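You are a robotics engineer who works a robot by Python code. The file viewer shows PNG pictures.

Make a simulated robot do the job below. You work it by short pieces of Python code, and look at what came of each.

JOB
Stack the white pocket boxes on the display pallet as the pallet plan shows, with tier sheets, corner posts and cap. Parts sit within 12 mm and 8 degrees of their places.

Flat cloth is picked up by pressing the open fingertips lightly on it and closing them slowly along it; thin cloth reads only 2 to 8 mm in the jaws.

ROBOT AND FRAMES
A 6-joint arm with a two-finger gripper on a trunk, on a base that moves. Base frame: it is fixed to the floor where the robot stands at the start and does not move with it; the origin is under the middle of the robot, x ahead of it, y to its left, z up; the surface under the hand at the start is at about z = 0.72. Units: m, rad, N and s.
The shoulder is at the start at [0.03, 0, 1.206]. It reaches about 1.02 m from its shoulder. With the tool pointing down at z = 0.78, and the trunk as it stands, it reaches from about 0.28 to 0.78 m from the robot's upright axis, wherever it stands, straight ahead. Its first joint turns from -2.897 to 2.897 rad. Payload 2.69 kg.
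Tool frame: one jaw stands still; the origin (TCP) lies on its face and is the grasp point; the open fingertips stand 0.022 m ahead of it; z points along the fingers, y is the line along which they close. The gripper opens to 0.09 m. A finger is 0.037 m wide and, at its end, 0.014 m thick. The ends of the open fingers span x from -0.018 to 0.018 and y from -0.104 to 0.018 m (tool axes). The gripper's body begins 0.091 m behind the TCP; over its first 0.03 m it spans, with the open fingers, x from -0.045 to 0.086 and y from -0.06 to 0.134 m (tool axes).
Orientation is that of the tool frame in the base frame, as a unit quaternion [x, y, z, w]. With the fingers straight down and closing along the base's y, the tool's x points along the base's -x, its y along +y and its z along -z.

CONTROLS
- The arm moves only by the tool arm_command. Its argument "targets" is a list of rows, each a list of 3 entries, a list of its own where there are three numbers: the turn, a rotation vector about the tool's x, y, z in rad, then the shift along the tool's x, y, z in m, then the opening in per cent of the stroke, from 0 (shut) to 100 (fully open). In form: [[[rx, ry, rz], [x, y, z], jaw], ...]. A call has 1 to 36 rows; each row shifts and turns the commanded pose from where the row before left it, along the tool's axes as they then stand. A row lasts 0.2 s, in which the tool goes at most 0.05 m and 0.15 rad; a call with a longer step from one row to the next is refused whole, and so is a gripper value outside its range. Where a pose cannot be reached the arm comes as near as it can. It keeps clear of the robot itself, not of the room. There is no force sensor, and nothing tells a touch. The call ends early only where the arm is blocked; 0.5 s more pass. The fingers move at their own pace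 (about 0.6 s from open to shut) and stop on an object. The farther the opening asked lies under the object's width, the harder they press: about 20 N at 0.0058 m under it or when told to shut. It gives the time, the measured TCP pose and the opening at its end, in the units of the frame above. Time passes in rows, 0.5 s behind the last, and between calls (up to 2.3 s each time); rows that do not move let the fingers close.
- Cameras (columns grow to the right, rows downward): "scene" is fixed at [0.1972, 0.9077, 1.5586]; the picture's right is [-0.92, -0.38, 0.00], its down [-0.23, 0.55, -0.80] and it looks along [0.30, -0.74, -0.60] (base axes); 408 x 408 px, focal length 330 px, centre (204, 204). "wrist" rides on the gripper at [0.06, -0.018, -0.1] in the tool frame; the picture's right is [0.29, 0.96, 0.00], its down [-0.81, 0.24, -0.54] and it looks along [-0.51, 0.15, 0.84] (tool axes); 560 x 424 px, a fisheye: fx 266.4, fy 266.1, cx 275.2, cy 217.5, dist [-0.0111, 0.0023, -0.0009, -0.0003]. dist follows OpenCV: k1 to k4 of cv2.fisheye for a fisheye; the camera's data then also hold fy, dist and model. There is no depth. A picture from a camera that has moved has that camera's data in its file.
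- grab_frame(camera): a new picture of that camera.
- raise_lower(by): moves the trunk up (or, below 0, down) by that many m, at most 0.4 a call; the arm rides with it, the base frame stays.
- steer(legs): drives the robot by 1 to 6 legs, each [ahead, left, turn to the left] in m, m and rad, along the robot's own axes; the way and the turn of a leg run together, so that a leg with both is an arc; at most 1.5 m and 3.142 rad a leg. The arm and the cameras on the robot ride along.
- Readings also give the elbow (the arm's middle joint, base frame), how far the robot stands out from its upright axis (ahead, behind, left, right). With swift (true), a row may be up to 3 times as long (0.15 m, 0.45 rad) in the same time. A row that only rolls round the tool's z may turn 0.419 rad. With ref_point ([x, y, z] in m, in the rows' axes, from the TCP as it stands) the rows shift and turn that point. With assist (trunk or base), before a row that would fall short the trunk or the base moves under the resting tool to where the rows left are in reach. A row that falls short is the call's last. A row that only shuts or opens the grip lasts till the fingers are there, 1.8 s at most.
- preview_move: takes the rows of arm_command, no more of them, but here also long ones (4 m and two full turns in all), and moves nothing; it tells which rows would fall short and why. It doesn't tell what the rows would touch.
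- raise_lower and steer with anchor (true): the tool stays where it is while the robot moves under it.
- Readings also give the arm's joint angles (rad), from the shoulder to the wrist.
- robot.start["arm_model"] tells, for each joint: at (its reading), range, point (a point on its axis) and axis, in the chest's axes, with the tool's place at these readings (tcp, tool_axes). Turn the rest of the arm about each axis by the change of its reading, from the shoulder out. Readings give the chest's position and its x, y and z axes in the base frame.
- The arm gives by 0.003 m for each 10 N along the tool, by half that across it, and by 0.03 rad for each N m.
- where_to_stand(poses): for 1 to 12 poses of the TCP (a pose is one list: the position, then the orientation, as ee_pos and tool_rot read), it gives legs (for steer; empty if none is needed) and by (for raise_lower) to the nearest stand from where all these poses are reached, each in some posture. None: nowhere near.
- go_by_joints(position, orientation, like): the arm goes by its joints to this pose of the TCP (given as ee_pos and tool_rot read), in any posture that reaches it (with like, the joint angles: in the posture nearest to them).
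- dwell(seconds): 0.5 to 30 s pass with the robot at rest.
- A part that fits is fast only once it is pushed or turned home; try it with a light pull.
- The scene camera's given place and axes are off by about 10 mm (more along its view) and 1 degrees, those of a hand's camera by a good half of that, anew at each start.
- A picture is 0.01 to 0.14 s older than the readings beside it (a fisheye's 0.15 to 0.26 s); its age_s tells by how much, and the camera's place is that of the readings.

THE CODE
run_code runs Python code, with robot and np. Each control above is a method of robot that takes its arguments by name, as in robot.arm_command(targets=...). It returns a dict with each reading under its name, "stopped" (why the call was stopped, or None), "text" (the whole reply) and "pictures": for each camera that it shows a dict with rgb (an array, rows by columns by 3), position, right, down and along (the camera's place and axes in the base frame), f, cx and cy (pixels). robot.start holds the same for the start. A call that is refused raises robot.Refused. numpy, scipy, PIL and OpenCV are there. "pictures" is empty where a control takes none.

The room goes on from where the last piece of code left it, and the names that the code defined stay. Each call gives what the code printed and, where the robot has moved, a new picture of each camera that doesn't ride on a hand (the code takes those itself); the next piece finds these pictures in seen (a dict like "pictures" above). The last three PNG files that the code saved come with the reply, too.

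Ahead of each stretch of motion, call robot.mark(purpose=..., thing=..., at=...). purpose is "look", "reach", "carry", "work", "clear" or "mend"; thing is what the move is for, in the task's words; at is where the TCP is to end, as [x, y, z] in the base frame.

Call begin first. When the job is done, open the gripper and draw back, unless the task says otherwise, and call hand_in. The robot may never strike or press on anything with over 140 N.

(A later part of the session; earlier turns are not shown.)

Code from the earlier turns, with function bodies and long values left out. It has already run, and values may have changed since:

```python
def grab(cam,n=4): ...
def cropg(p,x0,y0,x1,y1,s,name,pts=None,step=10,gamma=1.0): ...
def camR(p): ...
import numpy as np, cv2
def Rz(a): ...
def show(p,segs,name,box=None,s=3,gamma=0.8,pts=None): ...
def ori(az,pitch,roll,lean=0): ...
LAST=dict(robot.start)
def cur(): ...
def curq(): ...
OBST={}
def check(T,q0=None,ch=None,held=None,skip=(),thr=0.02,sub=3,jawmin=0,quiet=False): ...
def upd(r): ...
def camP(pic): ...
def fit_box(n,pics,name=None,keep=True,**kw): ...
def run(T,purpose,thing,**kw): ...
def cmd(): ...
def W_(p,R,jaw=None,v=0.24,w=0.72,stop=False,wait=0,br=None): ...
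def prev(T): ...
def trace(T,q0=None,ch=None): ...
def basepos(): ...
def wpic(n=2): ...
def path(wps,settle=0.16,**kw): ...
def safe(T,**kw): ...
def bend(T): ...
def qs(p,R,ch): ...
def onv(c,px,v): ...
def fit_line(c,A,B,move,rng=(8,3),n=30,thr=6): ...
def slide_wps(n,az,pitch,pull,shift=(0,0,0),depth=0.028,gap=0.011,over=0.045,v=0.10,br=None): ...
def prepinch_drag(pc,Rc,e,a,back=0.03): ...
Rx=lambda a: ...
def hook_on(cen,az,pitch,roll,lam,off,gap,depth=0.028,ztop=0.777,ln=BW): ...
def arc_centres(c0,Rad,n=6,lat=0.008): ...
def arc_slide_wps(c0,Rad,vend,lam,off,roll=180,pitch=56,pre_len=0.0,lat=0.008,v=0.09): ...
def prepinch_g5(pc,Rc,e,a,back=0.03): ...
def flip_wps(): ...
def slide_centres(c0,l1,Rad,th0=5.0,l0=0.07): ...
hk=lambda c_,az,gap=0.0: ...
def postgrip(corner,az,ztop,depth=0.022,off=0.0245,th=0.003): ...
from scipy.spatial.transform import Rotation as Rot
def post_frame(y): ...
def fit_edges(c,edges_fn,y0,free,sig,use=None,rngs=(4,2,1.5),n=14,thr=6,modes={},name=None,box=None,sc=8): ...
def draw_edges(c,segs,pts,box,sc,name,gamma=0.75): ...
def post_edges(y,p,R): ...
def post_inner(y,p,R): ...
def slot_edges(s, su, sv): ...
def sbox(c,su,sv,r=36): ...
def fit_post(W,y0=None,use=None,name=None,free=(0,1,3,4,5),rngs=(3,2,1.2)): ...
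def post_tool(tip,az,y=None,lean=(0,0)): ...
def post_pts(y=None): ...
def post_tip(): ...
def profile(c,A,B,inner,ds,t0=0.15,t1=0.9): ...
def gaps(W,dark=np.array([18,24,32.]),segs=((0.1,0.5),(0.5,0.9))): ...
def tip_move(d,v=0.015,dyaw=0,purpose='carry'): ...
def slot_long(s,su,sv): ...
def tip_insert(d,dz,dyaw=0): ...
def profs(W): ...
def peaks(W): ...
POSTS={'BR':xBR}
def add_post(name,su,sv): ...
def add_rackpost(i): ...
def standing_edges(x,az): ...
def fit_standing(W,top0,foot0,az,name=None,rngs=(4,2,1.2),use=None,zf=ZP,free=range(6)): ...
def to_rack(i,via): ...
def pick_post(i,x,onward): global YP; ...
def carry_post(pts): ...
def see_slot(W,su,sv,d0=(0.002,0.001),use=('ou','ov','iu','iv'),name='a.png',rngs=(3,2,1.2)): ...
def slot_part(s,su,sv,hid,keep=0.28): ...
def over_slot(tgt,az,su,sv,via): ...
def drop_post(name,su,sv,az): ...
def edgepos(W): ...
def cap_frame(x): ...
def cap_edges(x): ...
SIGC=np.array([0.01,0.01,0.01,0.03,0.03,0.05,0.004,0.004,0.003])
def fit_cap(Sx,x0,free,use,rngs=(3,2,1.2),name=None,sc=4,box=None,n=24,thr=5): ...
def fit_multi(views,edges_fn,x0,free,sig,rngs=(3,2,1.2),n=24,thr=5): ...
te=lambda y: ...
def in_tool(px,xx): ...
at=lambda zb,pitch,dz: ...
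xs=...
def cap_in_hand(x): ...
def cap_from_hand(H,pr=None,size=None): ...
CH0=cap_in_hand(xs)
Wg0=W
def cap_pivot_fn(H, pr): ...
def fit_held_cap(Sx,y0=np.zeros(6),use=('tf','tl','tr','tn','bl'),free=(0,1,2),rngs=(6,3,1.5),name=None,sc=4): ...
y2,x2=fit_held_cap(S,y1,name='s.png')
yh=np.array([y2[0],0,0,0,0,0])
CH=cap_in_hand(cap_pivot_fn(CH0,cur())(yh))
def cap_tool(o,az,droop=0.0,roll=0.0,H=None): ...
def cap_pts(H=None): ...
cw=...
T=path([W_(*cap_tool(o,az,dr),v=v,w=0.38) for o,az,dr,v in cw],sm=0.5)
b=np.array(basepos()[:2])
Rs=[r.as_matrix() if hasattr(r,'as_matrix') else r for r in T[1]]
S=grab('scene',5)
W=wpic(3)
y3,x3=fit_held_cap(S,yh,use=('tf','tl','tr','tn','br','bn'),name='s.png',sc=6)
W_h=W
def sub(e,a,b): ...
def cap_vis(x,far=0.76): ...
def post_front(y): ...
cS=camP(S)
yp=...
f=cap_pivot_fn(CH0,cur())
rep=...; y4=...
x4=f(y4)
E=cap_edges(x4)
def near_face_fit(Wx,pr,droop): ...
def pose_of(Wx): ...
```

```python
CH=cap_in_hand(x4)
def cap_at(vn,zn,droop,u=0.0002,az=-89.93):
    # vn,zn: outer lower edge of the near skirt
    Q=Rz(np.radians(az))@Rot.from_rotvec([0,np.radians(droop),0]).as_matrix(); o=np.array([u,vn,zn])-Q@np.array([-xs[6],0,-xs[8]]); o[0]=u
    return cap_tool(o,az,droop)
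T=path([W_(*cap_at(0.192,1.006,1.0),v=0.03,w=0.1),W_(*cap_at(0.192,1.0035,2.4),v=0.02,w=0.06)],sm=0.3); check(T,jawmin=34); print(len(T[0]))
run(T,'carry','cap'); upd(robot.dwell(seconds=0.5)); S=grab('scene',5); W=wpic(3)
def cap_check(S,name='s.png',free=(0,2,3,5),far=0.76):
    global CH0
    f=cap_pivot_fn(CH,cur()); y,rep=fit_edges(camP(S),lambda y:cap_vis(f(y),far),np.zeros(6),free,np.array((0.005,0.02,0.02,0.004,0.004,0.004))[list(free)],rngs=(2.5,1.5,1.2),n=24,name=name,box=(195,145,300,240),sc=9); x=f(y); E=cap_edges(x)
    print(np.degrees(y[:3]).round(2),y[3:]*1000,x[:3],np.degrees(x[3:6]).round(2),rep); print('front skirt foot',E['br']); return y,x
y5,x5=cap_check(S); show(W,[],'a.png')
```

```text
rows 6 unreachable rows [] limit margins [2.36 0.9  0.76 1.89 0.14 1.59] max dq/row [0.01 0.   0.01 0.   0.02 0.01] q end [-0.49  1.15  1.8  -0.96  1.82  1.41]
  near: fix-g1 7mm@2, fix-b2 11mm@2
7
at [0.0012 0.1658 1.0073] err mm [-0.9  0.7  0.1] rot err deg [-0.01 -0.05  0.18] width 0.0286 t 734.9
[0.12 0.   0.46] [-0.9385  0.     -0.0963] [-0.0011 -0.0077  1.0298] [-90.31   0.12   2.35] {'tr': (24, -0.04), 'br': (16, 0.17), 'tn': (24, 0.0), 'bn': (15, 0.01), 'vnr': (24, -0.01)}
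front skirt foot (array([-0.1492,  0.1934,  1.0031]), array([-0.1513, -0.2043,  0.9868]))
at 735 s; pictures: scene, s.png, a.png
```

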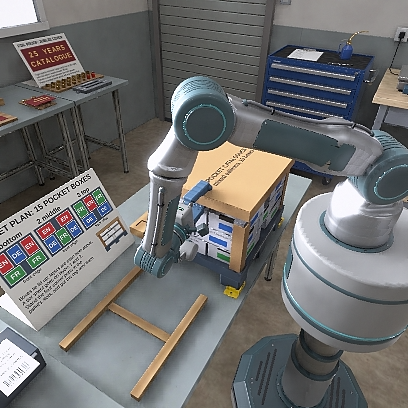

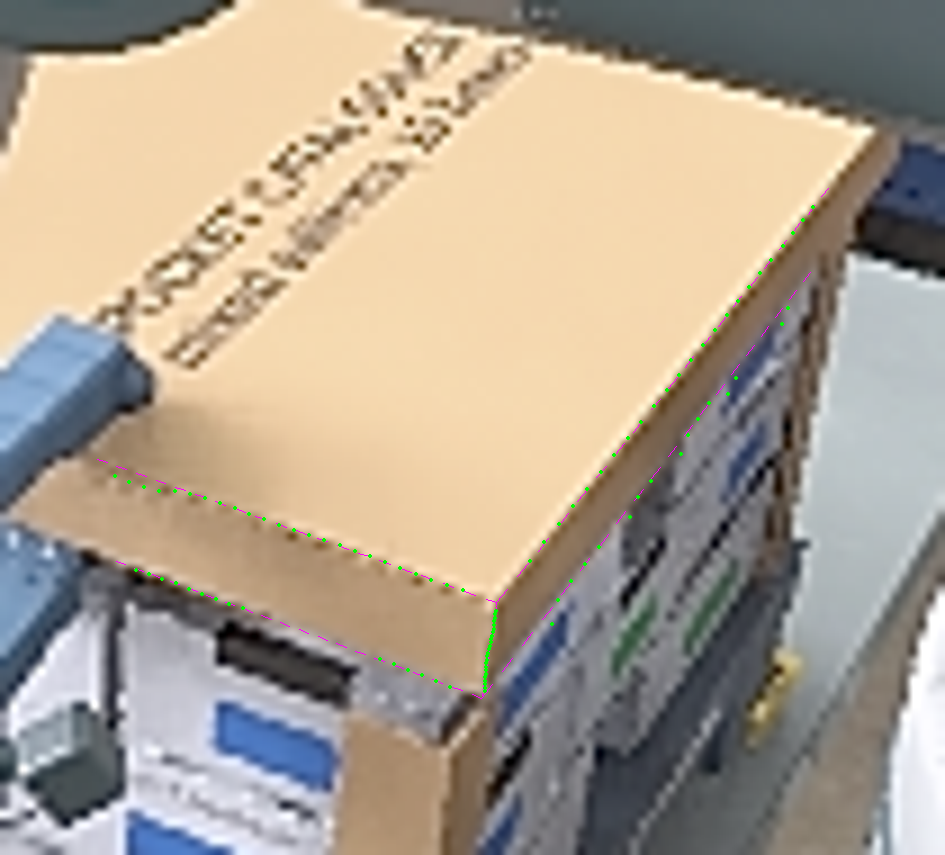

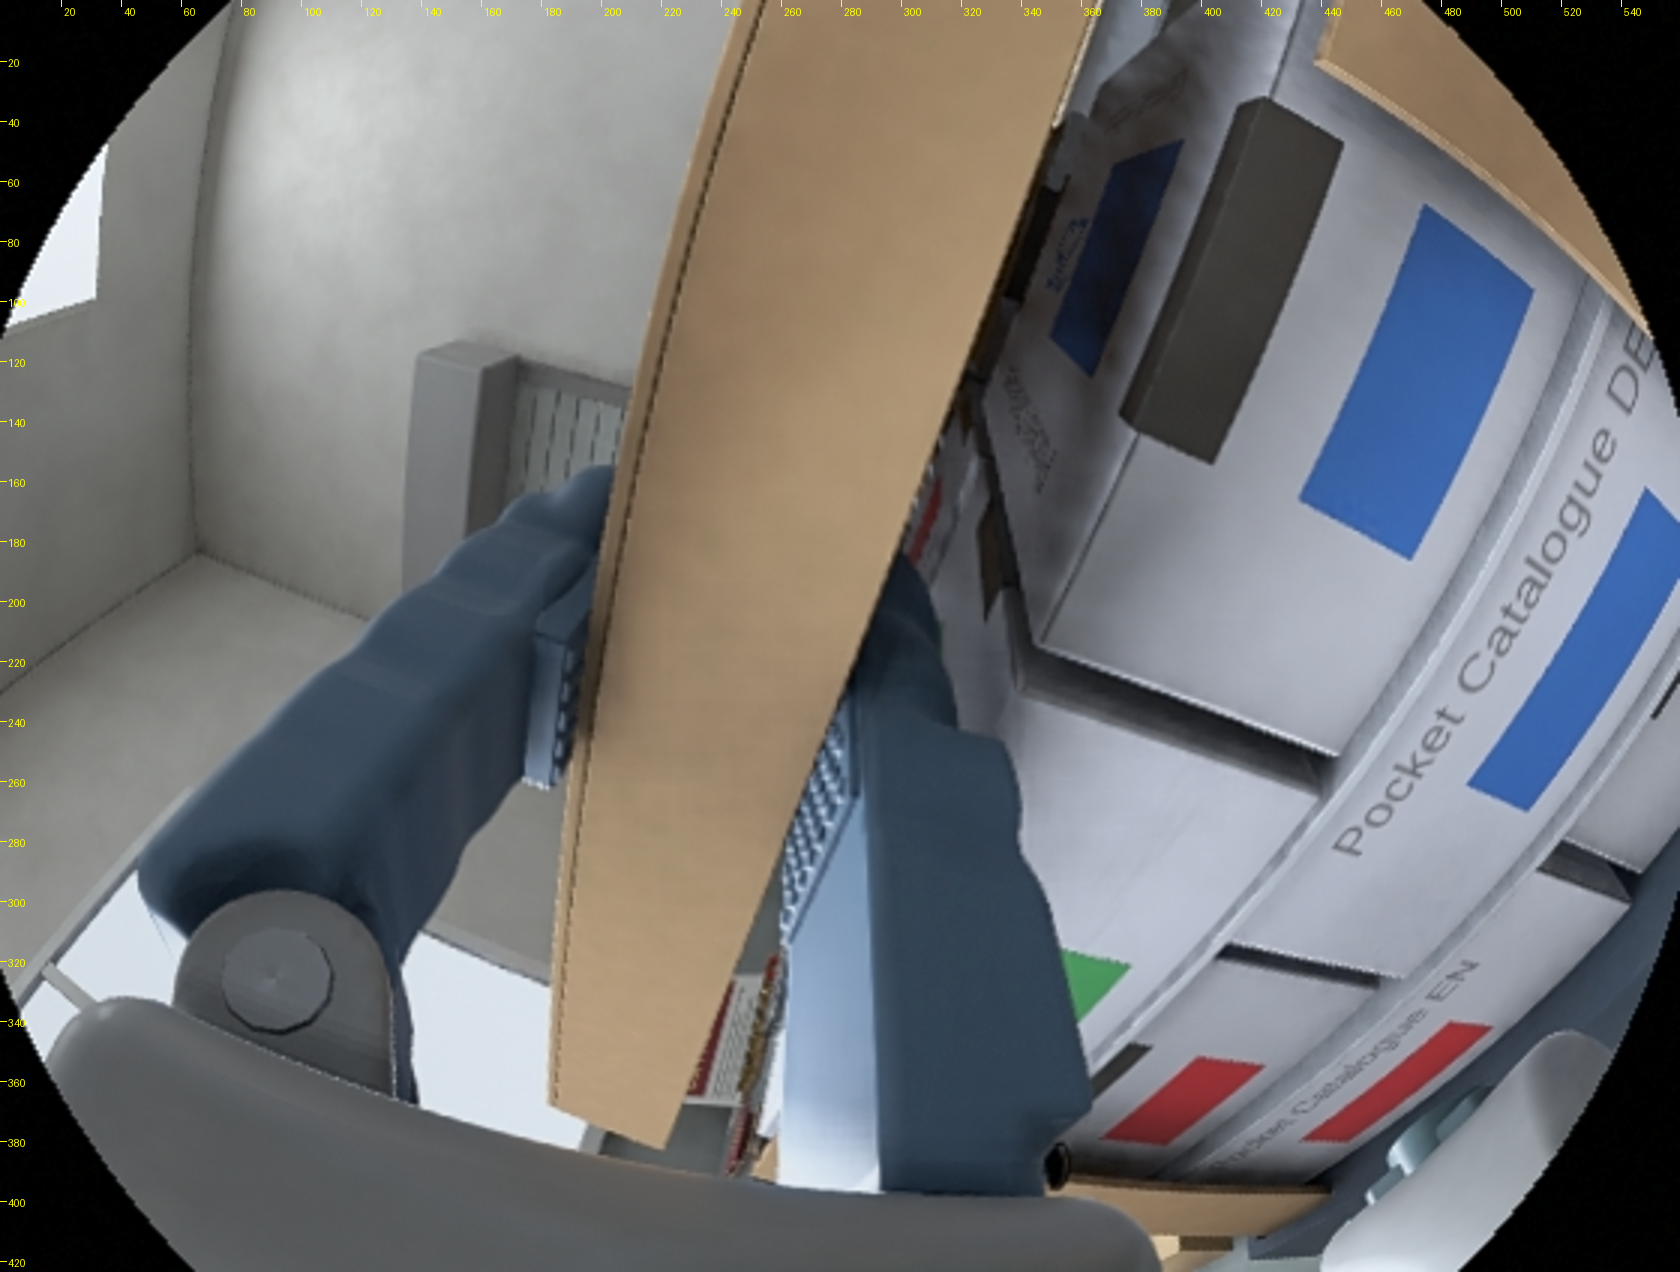

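```python
def cap_vis2(x):
    E=cap_edges(x); return dict(tr=sub(E['tr'],-0.05,0.55),tr2=sub(E['tr'],0.45,0.92),br=sub(E['br'],0,0.5),br2=sub(E['br'],0.5,1.0),tn=sub(E['tn'],0,0.45),bn=sub(E['bn'],0,0.42),vnr=E['vnr'])
f=cap_pivot_fn(CH,cur())
for use in (None,('tr','tr2','tn','bn','vnr')):
    y,rep=fit_edges(camP(S),lambda y:cap_vis2(f(y)),np.zeros(6),(2,3,5),(0.02,0.004,0.004),use=use,rngs=(2,1.2),n=24,name='s.png' if use is None else None,box=(255,148,305,200),sc=18); x=f(y); print(np.degrees(y[:3]).round(2),y[3:]*1000,np.degrees(x[3:6]).round(2),cap_edges(x)['br'],rep)
g=cap_pivot_fn(CH,cur()); print('kinematic',cap_edges(g(np.zeros(6)))['br'])
yb2=near_face_fit(W,cur(),y4[0])
```

```text
[0.   0.   0.56] [-0.9894  0.      0.146 ] [-90.41   0.14   2.24] (array([-0.1491,  0.1934,  1.0031]), array([-0.1519, -0.2043,  0.9876])) {'tr': (24, -0.07), 'tr2': (24, -0.07), 'br': (18, 0.04), 'br2': (16, 0.34), 'tn': (24, 0.01), 'bn': (15, -0.03), 'vnr': (24, -0.04)}
[0.   0.   0.49] [-0.9811  0.      0.0266] [-90.35   0.13   2.24] (array([-0.1491,  0.1933,  1.0031]), array([-0.1515, -0.2044,  0.9876])) {'tr': (24, -0.04), 'tr2': (24, 0.0), 'tn': (24, 0.01), 'bn': (15, -0.02), 'vnr': (24, -0.03)}
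kinematic (array([-0.1501,  0.1921,  1.0033]), array([-0.1492, -0.2056,  0.9877]))
[ 1.53 -0.17 -0.44] [-0.05 -0.14  1.11] {(0, 'tn'): (25, -0.04), (0, 'bn'): (25, 0.05)}
at 735 s; pictures: s.png
```

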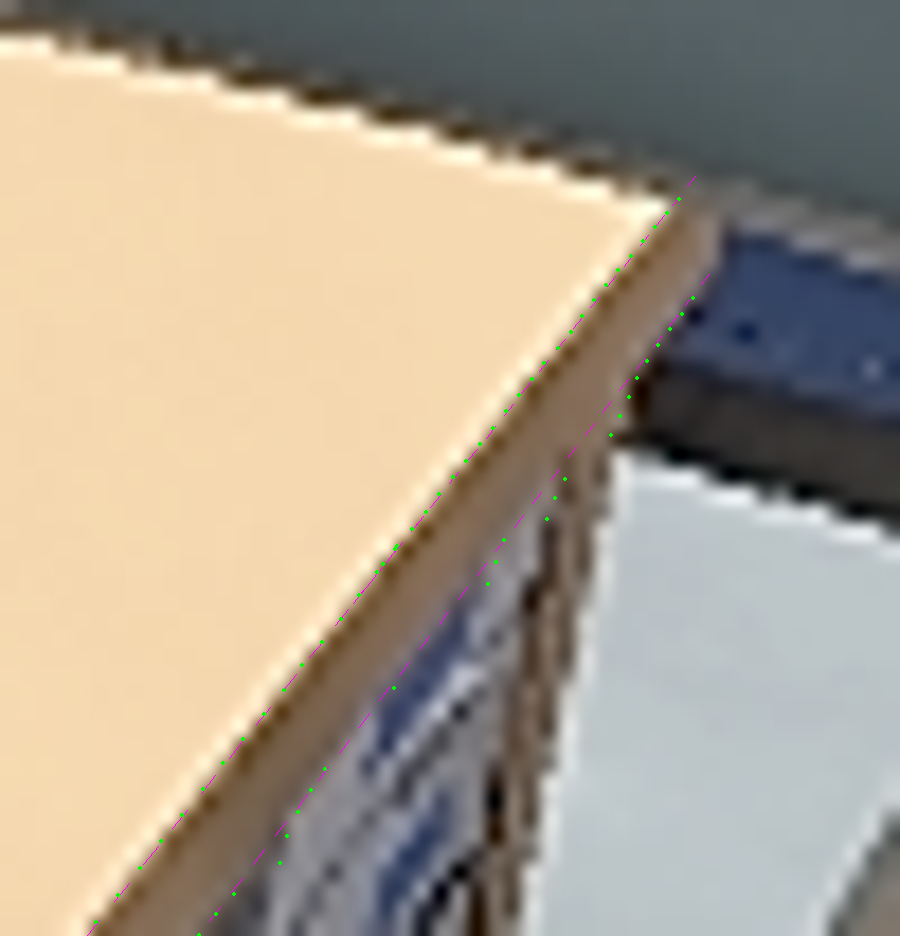

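```python
print(camP(S)['position'])
c=camP(W); x=g(np.zeros(6)); o,Q=cap_frame(x); a,b,h=x[6:9]; F=lambda i,j,k:o+Q@np.array([i,j,k])
segs=[(F(a-0.003,-b+0.003,-h),F(a-0.003,b-0.003,-h)),(F(a-0.003,-b+0.003,-h),F(0,-b+0.003,-h)),(F(a,-b,-h),F(0,-b,-h))]
P_=POSTS['FR'][:3]; segs2=[(P_,P_+[0.036,0,0]),(P_,P_+[0,0.036,0])]
draw_edges(c,segs+segs2,[],(325,0,385,90),12,'a.png',gamma=0.6); cropg(W,325,0,385,90,12,'b.png',gamma=0.5,step=5)
cropg(W,280,90,345,215,9,'c.png',gamma=0.45,step=5)
```

```text
[-0.3643  0.8285  1.5632]
at 735 s; pictures: a.png, b.png, c.png
```

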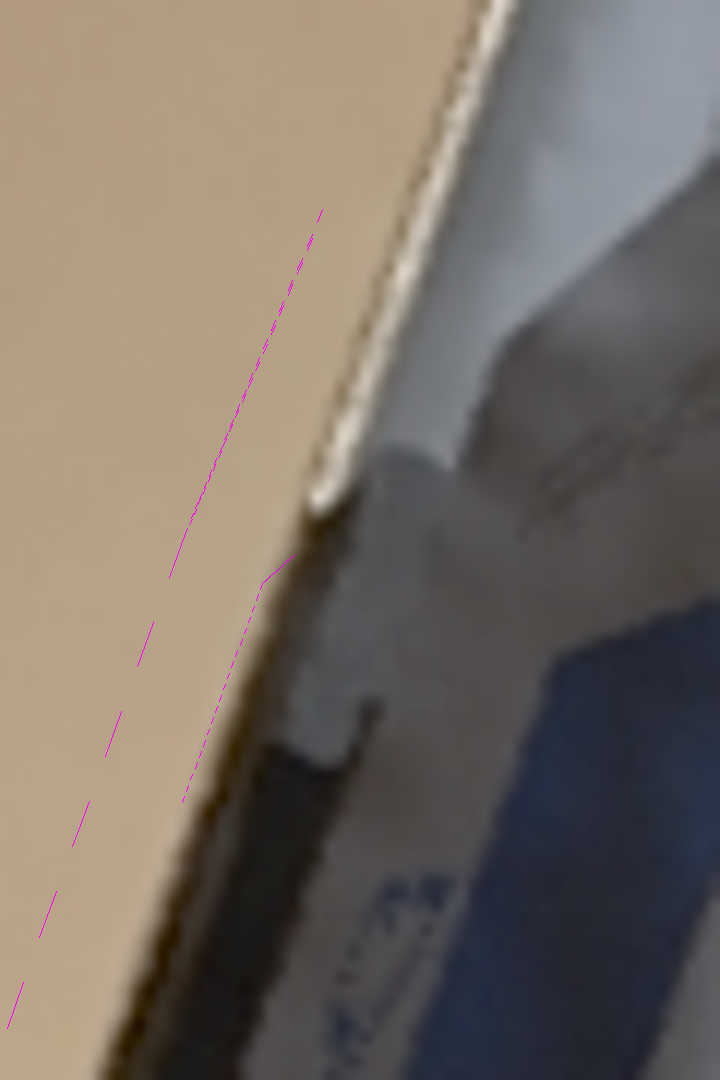

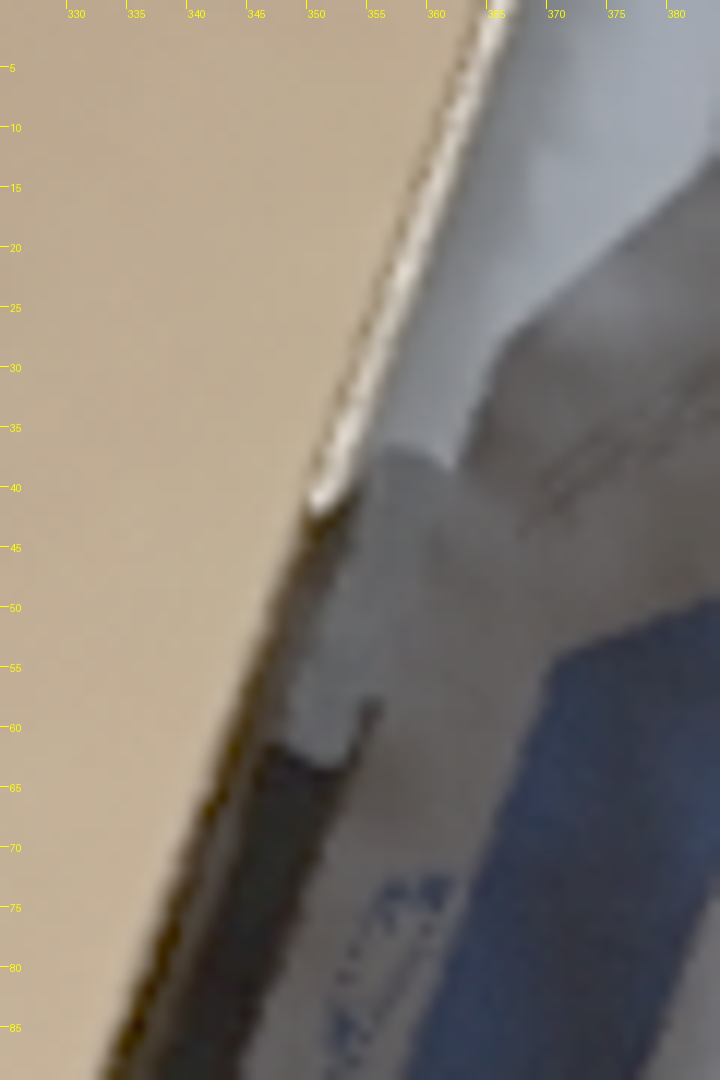

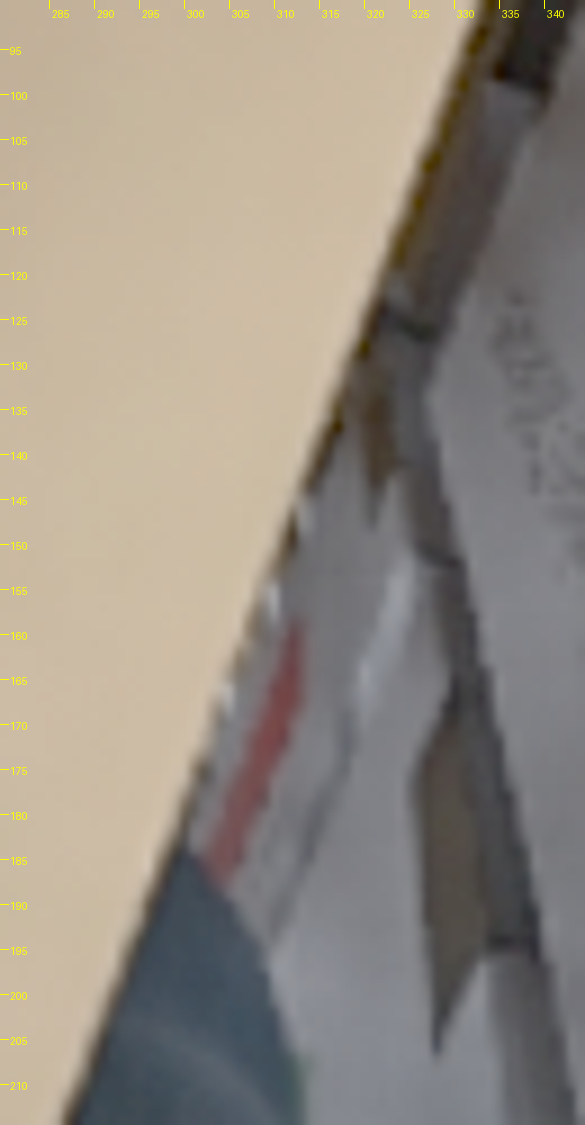

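```python
def cap_rel(dyaw=0,ddroop=0,d=(0,0,0),base=None):
    # turn about the middle of the near skirt's lower edge, then shift
    pc,Rc=cmd() if base is None else base; o=pc+Rc@CH[0]; Q=Rc@CH[1]; piv=o+Q@np.array([-xs[6],0,-xs[8]])
    M=Rz(np.radians(dyaw))@Rot.from_rotvec(Q[:,1]*np.radians(ddroop)).as_matrix()
    return piv+M@(pc-piv)+np.array(d),M@Rc
print('near skirt foot now',(lambda pc,Rc:pc+Rc@CH[0]+Rc@CH[1]@np.array([-xs[6],0,-xs[8]]))(*cur()))
T=path([W_(*cap_rel(0.25,0.4,(0,-0.0005,-0.0003)),v=0.02,w=0.03),W_(*cap_rel(0.25,2.4,(0,-0.0005,-0.001)),v=0.02,w=0.04),W_(*cap_rel(0.25,4.6,(0,-0.0005,-0.0012)),v=0.02,w=0.05)],sm=0.3); print(len(T[0])); check(T,jawmin=34)
run(T,'carry','cap'); upd(robot.dwell(seconds=0.5)); S=grab('scene',5); W=wpic(3)
f=cap_pivot_fn(CH,cur()); x=f(np.zeros(6)); print('kinematic',x[:3],np.degrees(x[3:6]),LAST['width'])
draw_edges(camP(S),[cap_edges(x)[k] for k in ('tr','br','tn','bn','tf','vfr')],[],(195,140,305,245),9,'s.png',gamma=1); show(W,[],'a.png',s=2)
yb3=near_face_fit(W,cur(),y4[0])
```

```text
near skirt foot now [-0.0009  0.1924  1.0034]
13
rows 12 unreachable rows [] limit margins [2.36 0.91 0.74 1.9  0.19 1.59] max dq/row [0.   0.   0.   0.   0.01 0.  ] q end [-0.5   1.11  1.83 -0.95  1.74  1.41]
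  near: fix-g1 6mm@11, fix-b2 11mm@1
at [0.002  0.1641 1.0039] err mm [ 0.7 -0.7  0.1] rot err deg [-0.33  0.35  0.24] width 0.0286 t 737.8
kinematic [ 0.0015 -0.0108  1.0132] [-89.6154  -0.2874   6.6872] 0.0286
[ 1.53 -0.16 -0.45] [-0.05 -0.16  1.19] {(0, 'tn'): (25, -0.0), (0, 'bn'): (24, -0.01)}
at 738 s; pictures: scene, s.png, a.png
```

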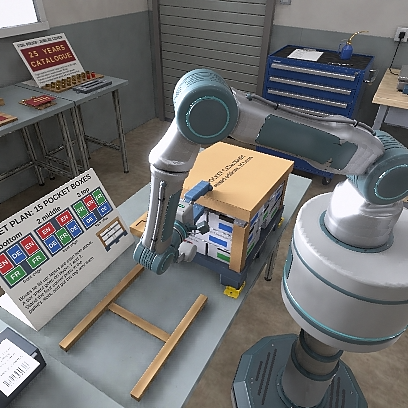

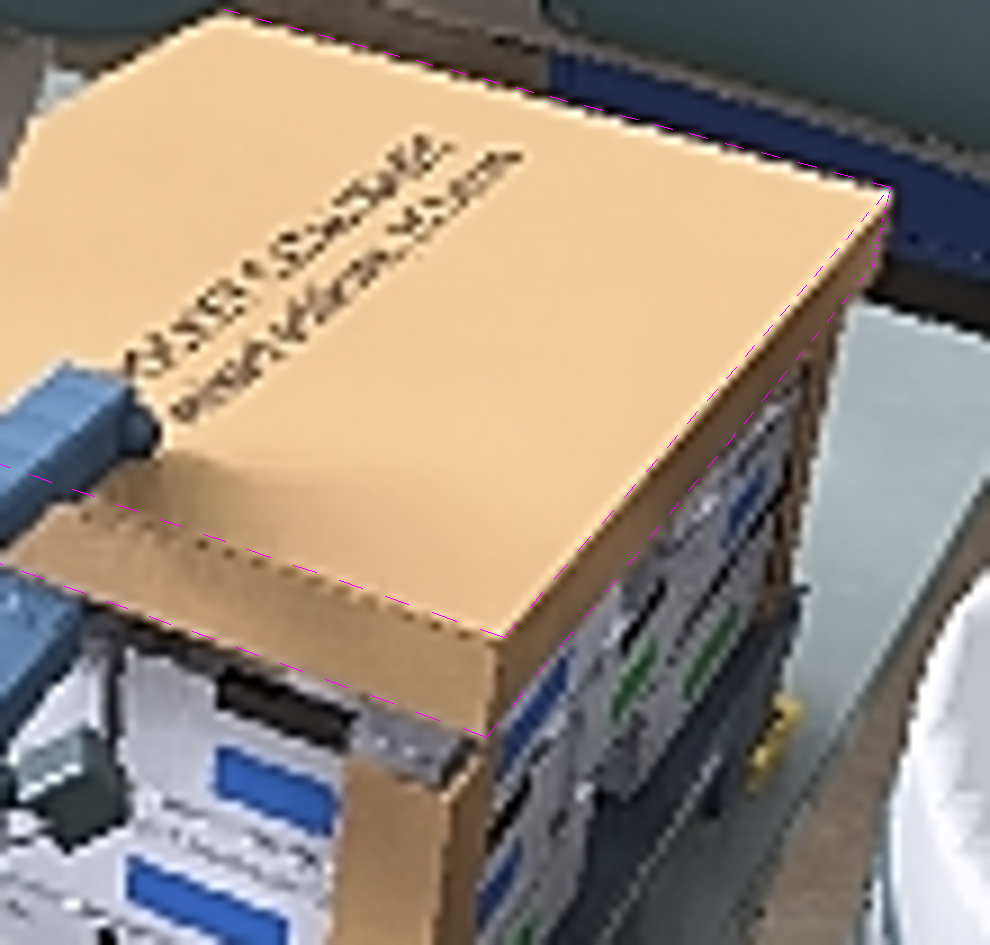

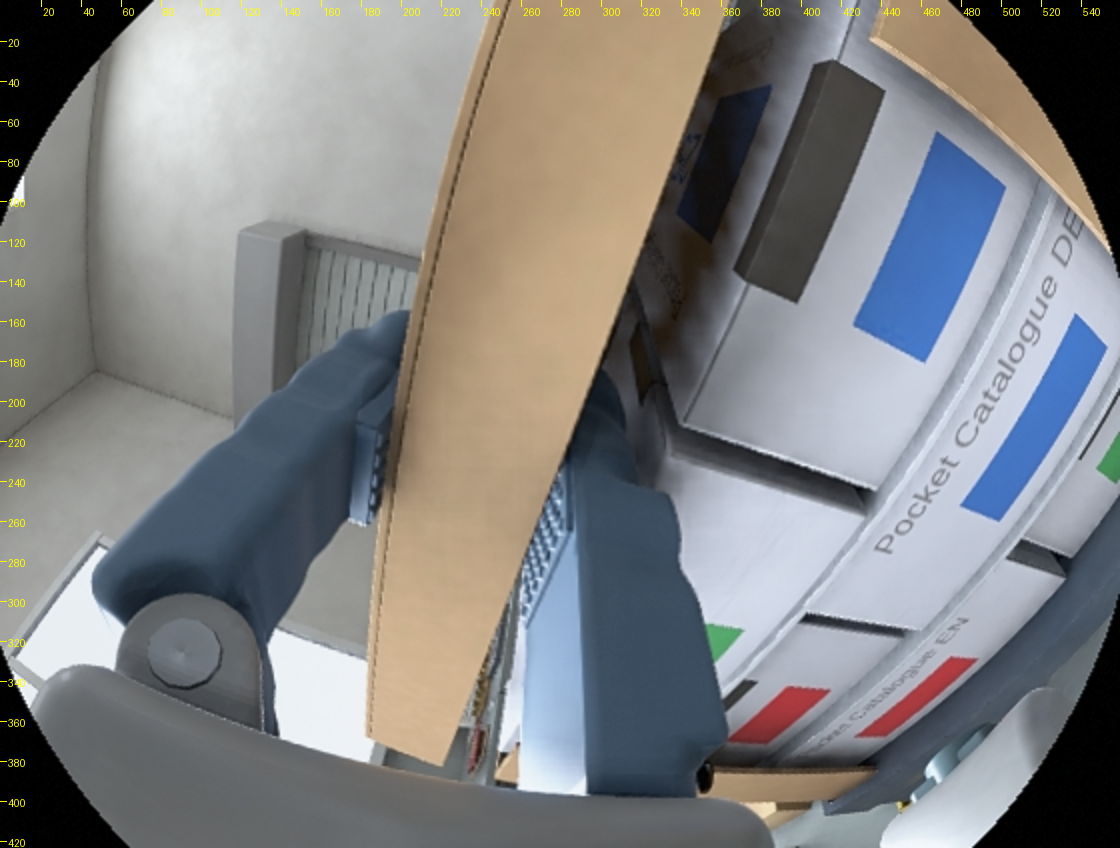

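```python
def cap_vis3(x):
    E=cap_edges(x); return dict(tr=E['tr'],br=E['br'],tf=E['tf'],tl=sub(E['tl'],0.62,1.0),tn=sub(E['tn'],0,0.45),bn=sub(E['bn'],0,0.42),vnr=E['vnr'],vfr=E['vfr'])
for fr in ((0,1,3,4,5),(0,1,3,4,6,7)):
    xx,rep=fit_edges(camP(S),cap_vis3,x,fr,SIGC[list(fr)],rngs=(2.5,1.5,1.2),n=24,name='s.png',box=(190,138,305,245),sc=9); print(xx[:3],np.degrees(xx[3:6]).round(2),xx[6:],rep); E=cap_edges(xx); print(' front foot',E['br'],'back foot',E['bl'])
p,R=cur(); print('tcp',p,'tip',p+R@[0,0,0.022],'z axis',R[:,2])
for n in ('g1','b2'): fit_box(n,[W],None,keep=False,free=(0,1,2,3),rngs=(4,2,1.5))
```

```text
[-0.0003 -0.0081  1.0132] [-90.04  -0.53   6.9 ] [0.199  0.1492 0.0346] {'tr': (24, 0.01), 'br': (21, 0.21), 'tf': (24, 0.03), 'tl': (24, 0.01), 'tn': (24, -0.06), 'bn': (16, 0.05), 'vnr': (24, 0.04), 'vfr': (24, -0.0)}
 front foot (array([-0.1496,  0.1936,  1.0042]), array([-0.1501, -0.2015,  0.9563])) back foot (array([0.1488, 0.1936, 1.0015]), array([ 0.1483, -0.2016,  0.9536]))
[-0.0004 -0.0079  1.0132] [-90.13  -0.56   6.69] [0.1975 0.1491 0.0346] {'tr': (24, -0.0), 'br': (21, 0.2), 'tf': (24, 0.03), 'tl': (24, 0.01), 'tn': (24, -0.04), 'bn': (16, 0.02), 'vnr': (24, 0.03), 'vfr': (24, -0.01)}
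 front foot (array([-0.1493,  0.1926,  1.0033]), array([-0.1504, -0.1998,  0.9573])) back foot (array([0.1489, 0.1921, 1.0004]), array([ 0.1477, -0.2003,  0.9544]))
tcp [0.0023 0.1638 1.0037] tip [0.0022 0.1418 1.0051] z axis [-0.003  -0.9979  0.064 ]
g1 u 0.0625 v 0.1251 yaw 0.61 z 0.9195 tilt 0.00 0.00 | n 15 inl 14 med 0.09 sd [0.0011 0.0025 0.006  0.0008]
b2 u -0.0823 v 0.1051 yaw 87.32 z 0.9231 tilt 0.00 0.00 | n 48 inl 38 med 0.23 sd [0.0002 0.0001 0.0029 0.0001]
at 738 s; pictures: s.png
```

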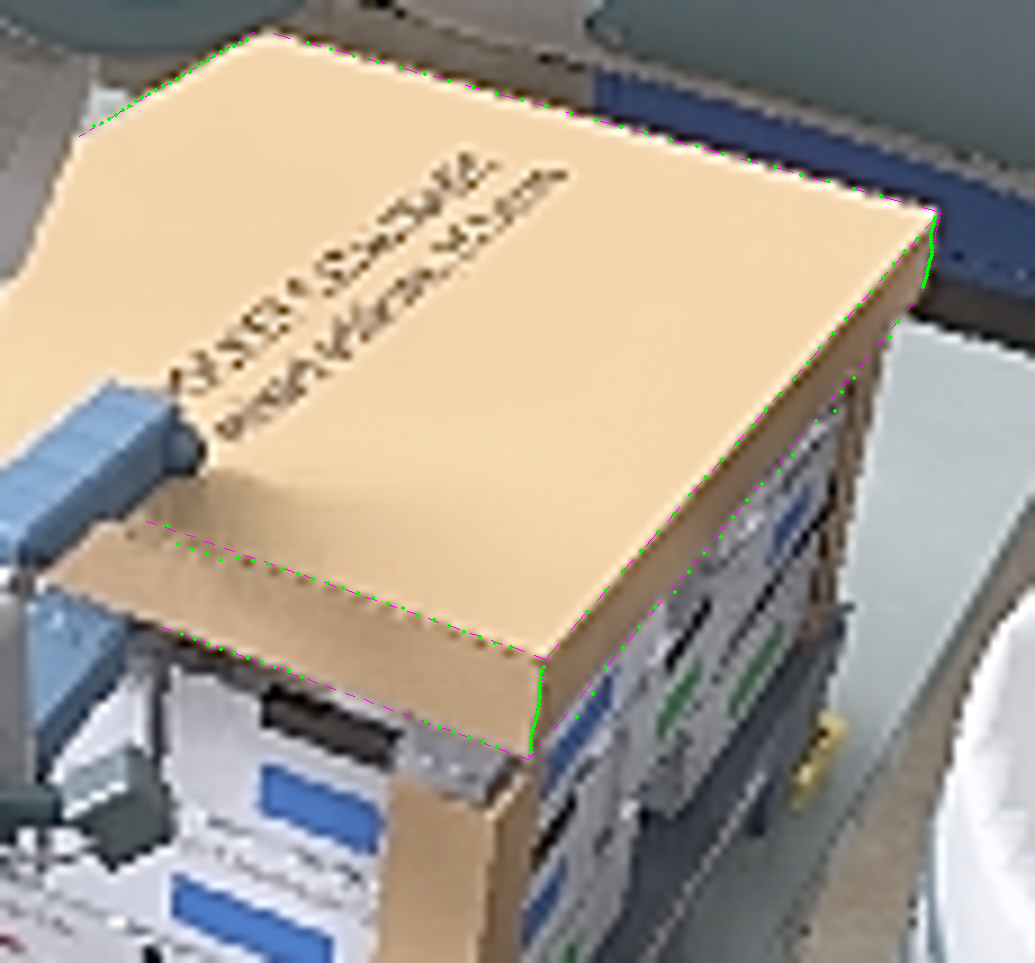

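```python
import inspect
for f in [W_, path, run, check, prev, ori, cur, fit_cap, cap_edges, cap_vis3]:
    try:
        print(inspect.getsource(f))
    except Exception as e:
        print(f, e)
print(cur())
S=grab('scene','s_now')
w=wpic('w_now')
```

```text
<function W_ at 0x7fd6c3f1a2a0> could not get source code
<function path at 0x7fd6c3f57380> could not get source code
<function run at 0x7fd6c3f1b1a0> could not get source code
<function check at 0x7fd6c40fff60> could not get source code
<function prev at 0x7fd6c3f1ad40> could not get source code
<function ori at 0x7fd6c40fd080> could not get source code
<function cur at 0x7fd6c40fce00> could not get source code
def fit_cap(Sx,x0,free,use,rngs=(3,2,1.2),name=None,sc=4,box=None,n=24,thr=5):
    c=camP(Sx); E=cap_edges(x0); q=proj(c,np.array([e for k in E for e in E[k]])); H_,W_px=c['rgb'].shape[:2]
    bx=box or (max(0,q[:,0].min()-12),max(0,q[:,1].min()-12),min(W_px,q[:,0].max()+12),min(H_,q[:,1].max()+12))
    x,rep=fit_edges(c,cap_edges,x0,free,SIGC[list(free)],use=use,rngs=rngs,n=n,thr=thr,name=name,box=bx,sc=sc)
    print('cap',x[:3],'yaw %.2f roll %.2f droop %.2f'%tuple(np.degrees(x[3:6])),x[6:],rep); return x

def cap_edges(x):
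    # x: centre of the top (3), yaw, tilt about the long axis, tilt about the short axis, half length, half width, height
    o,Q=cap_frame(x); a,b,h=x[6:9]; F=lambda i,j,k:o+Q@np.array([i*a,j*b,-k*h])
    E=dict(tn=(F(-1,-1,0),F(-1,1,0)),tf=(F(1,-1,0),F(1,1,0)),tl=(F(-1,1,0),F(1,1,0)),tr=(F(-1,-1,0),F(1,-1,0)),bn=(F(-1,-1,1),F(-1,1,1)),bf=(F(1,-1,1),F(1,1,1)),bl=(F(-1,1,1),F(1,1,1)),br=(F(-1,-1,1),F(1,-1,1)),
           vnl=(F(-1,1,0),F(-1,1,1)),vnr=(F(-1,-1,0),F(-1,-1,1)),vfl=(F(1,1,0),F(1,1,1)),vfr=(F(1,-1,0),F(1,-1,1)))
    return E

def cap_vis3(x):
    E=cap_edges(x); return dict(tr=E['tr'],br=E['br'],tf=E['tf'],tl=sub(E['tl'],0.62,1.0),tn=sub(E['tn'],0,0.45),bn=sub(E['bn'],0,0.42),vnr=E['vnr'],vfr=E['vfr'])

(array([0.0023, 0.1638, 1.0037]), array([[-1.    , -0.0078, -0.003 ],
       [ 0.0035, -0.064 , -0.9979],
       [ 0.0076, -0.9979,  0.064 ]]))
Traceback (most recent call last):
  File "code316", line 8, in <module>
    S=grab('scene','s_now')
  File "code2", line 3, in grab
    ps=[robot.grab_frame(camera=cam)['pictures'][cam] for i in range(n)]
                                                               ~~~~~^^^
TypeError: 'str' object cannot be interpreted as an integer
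at 738 s; pictures: none, as the robot has not moved
```

```python
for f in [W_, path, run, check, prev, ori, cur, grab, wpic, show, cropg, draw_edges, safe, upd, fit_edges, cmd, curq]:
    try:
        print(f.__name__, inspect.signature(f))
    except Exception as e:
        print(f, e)
S=grab('scene',4)
show(S,[],'s_now.png')
print(type(S), S.keys())
```

```text
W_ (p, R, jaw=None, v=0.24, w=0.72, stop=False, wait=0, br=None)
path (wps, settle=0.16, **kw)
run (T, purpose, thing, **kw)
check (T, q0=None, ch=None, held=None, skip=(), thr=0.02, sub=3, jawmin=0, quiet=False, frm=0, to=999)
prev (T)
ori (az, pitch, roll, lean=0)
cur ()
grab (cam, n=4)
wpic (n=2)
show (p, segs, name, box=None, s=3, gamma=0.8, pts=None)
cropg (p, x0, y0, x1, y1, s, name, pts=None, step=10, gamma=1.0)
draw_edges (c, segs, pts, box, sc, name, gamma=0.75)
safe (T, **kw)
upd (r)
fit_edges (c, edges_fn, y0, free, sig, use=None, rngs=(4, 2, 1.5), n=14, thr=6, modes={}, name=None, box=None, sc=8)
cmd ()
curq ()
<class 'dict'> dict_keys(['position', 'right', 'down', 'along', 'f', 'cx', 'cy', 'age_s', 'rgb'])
at 738 s; pictures: s_now.png
```

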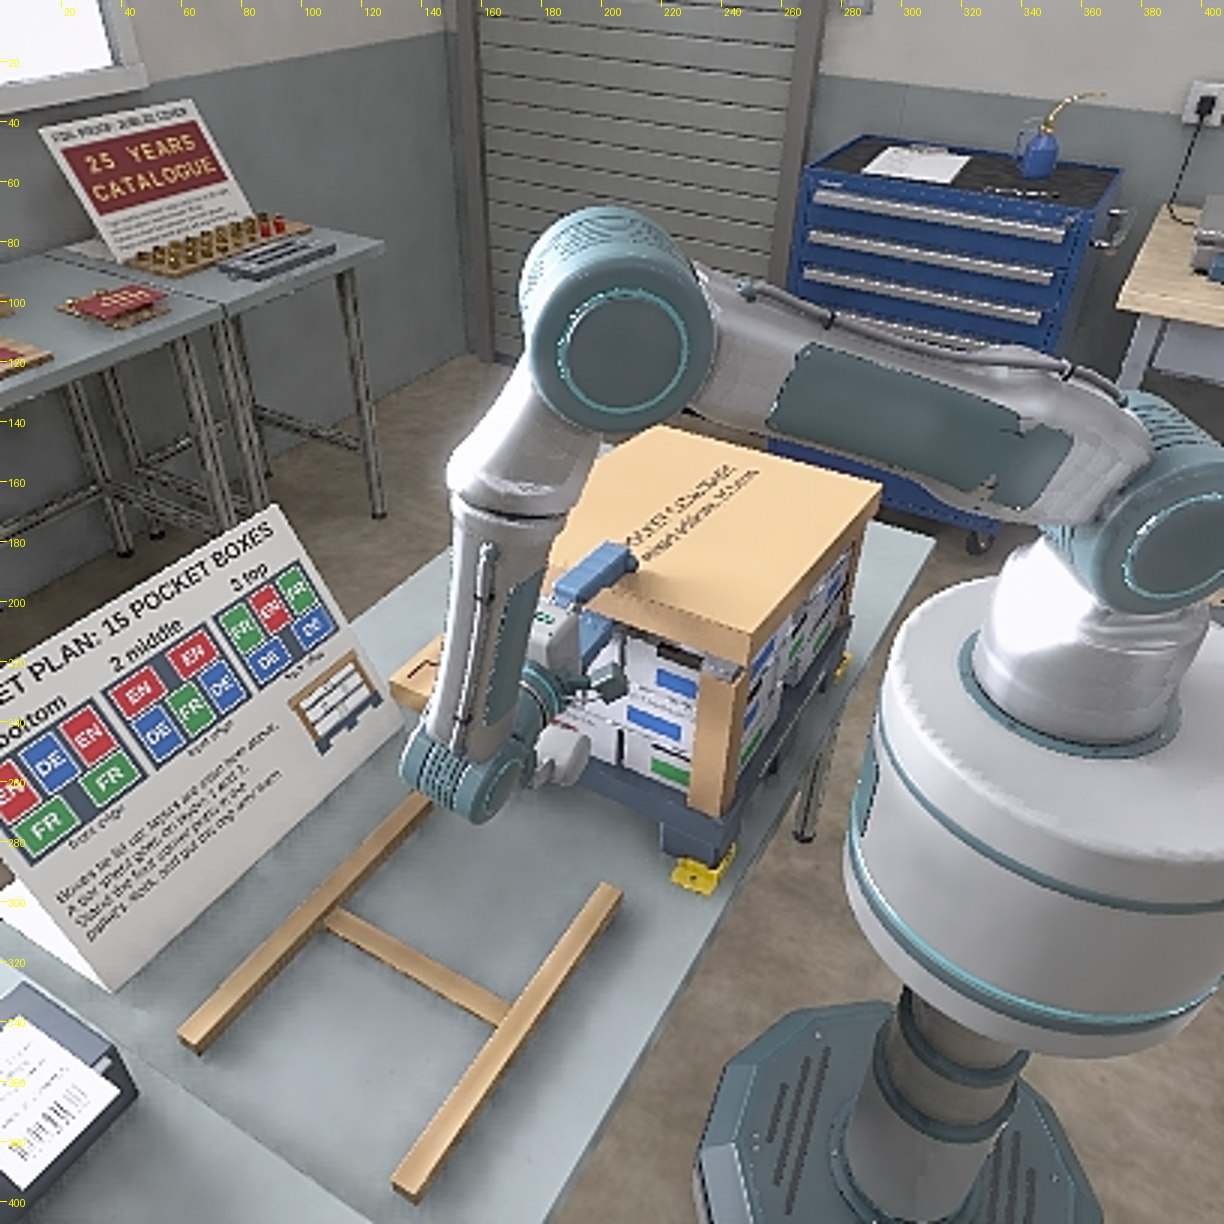

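```python
p0,R0=cmd()[:2] if isinstance(cmd(),tuple) else cur()
print(cmd())
Rl=ori(-90,0,-90); print(Rl)
pB=p0.copy()
pC=np.array([p0[0],0.2105,1.0015])
T=path([W_(pB,R0,50,stop=True,wait=2),W_(pC,Rl,50,v=0.06,stop=True)])
print(type(T), len(T))
for t in T: print(t)
```

```text
(array([0.0023, 0.1638, 1.0037]), array([[-1.    , -0.003 , -0.005 ],
       [ 0.0052, -0.0585, -0.9983],
       [ 0.0027, -0.9983,  0.0585]]))
[[-1.  0.  0.]
 [-0.  0. -1.]
 [-0. -1.  0.]]
<class 'tuple'> 3
[[0.0023 0.1638 1.0037]
 [0.0023 0.1638 1.0037]
 [0.0023 0.1638 1.0037]
 [0.0023 0.1638 1.0037]
 [0.0023 0.1638 1.0037]
 [0.0023 0.1638 1.0037]
 [0.0023 0.1638 1.0037]
 [0.0023 0.1638 1.0037]
 [0.0023 0.1638 1.0037]
 [0.0023 0.1638 1.0037]
 [0.0023 0.1638 1.0037]
 [0.0023 0.1638 1.0037]
 [0.0023 0.1638 1.0037]
 [0.0023 0.1638 1.0037]
 [0.0023 0.1638 1.0037]
 [0.0023 0.1657 1.0036]
 [0.0023 0.1733 1.0033]
 [0.0023 0.1848 1.0027]
 [0.0023 0.1963 1.0022]
 [0.0023 0.2062 1.0017]
 [0.0023 0.2104 1.0015]
 [0.0023 0.2105 1.0015]]
[[[-1.     -0.003  -0.005 ]
  [ 0.0052 -0.0585 -0.9983]
  [ 0.0027 -0.9983  0.0585]]

 [[-1.     -0.003  -0.005 ]
  [ 0.0052 -0.0585 -0.9983]
  [ 0.0027 -0.9983  0.0585]]

 [[-1.     -0.003  -0.005 ]
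  [ 0.0052 -0.0585 -0.9983]
  [ 0.0027 -0.9983  0.0585]]

 [[-1.     -0.003  -0.005 ]
  [ 0.0052 -0.0585 -0.9983]
  [ 0.0027 -0.9983  0.0585]]

 [[-1.     -0.003  -0.005 ]
  [ 0.0052 -0.0585 -0.9983]
  [ 0.0027 -0.9983  0.0585]]

 [[-1.     -0.003  -0.005 ]
  [ 0.0052 -0.0585 -0.9983]
  [ 0.0027 -0.9983  0.0585]]

 [[-1.     -0.003  -0.005 ]
  [ 0.0052 -0.0585 -0.9983]
  [ 0.0027 -0.9983  0.0585]]

 [[-1.     -0.003  -0.005 ]
  [ 0.0052 -0.0585 -0.9983]
  [ 0.0027 -0.9983  0.0585]]

 [[-1.     -0.003  -0.005 ]
  [ 0.0052 -0.0585 -0.9983]
  [ 0.0027 -0.9983  0.0585]]

 [[-1.     -0.003  -0.005 ]
  [ 0.0052 -0.0585 -0.9983]
  [ 0.0027 -0.9983  0.0585]]

 [[-1.     -0.003  -0.005 ]
  [ 0.0052 -0.0585 -0.9983]
  [ 0.0027 -0.9983  0.0585]]

 [[-1.     -0.003  -0.005 ]
  [ 0.0052 -0.0585 -0.9983]
  [ 0.0027 -0.9983  0.0585]]

 [[-1.     -0.003  -0.005 ]
  [ 0.0052 -0.0585 -0.9983]
  [ 0.0027 -0.9983  0.0585]]

 [[-1.     -0.003  -0.005 ]
  [ 0.0052 -0.0585 -0.9983]
  [ 0.0027 -0.9983  0.0585]]

 [[-1.     -0.003  -0.005 ]
  [ 0.0052 -0.0585 -0.9983]
  [ 0.0027 -0.9983  0.0585]]

 [[-1.     -0.0028 -0.0048]
  [ 0.005  -0.0561 -0.9984]
  [ 0.0026 -0.9984  0.0561]]

 [[-1.     -0.0023 -0.004 ]
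  [ 0.0041 -0.0466 -0.9989]
  [ 0.0021 -0.9989  0.0466]]

 [[-1.     -0.0016 -0.0028]
  [ 0.0028 -0.0322 -0.9995]
  [ 0.0015 -0.9995  0.0322]]

 [[-1.     -0.0009 -0.0016]
  [ 0.0016 -0.0178 -0.9998]
  [ 0.0008 -0.9998  0.0178]]

 [[-1.     -0.0003 -0.0005]
  [ 0.0005 -0.0054 -1.    ]
  [ 0.0003 -1.      0.0054]]

 [[-1.     -0.     -0.    ]
  [ 0.     -0.0002 -1.    ]
  [ 0.     -1.      0.0002]]

 [[-1.      0.      0.    ]
  [-0.      0.     -1.    ]
  [-0.     -1.     -0.    ]]]
[ 0.      6.7356 25.5952 43.891  50.     50.     50.     50.     50.     50.     50.     50.     50.     50.     50.     50.     50.     50.
 50.     50.     50.     50.    ]
at 738 s; pictures: none, as the robot has not moved
```

```python
pC=np.array([p0[0],0.2105,1.003])
T=path([W_(pB,R0,50,stop=True,wait=0.4),W_(pC,Rl,50,v=0.06,stop=True)])
print(len(T[0]))
r=run(T,'carry','cap')
print(cur())
S=grab('scene',6)
show(S,[],'s_now.png',box=(160,130,310,300),s=7)
w=wpic(2)
show(w,[],'w_now.png',s=2)
```

```text
14
at [0.0018 0.2112 1.0029] err mm [-0.4  0.7 -0.1] rot err deg [-0.08 -0.09 -0.04] width 0.0453 t 741.6
(array([0.0018, 0.2112, 1.0029]), array([[-1.    ,  0.0015, -0.0007],
       [ 0.0007, -0.0013, -1.    ],
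       [-0.0015, -1.    ,  0.0013]]))
at 742 s; pictures: scene, s_now.png, w_now.png
```

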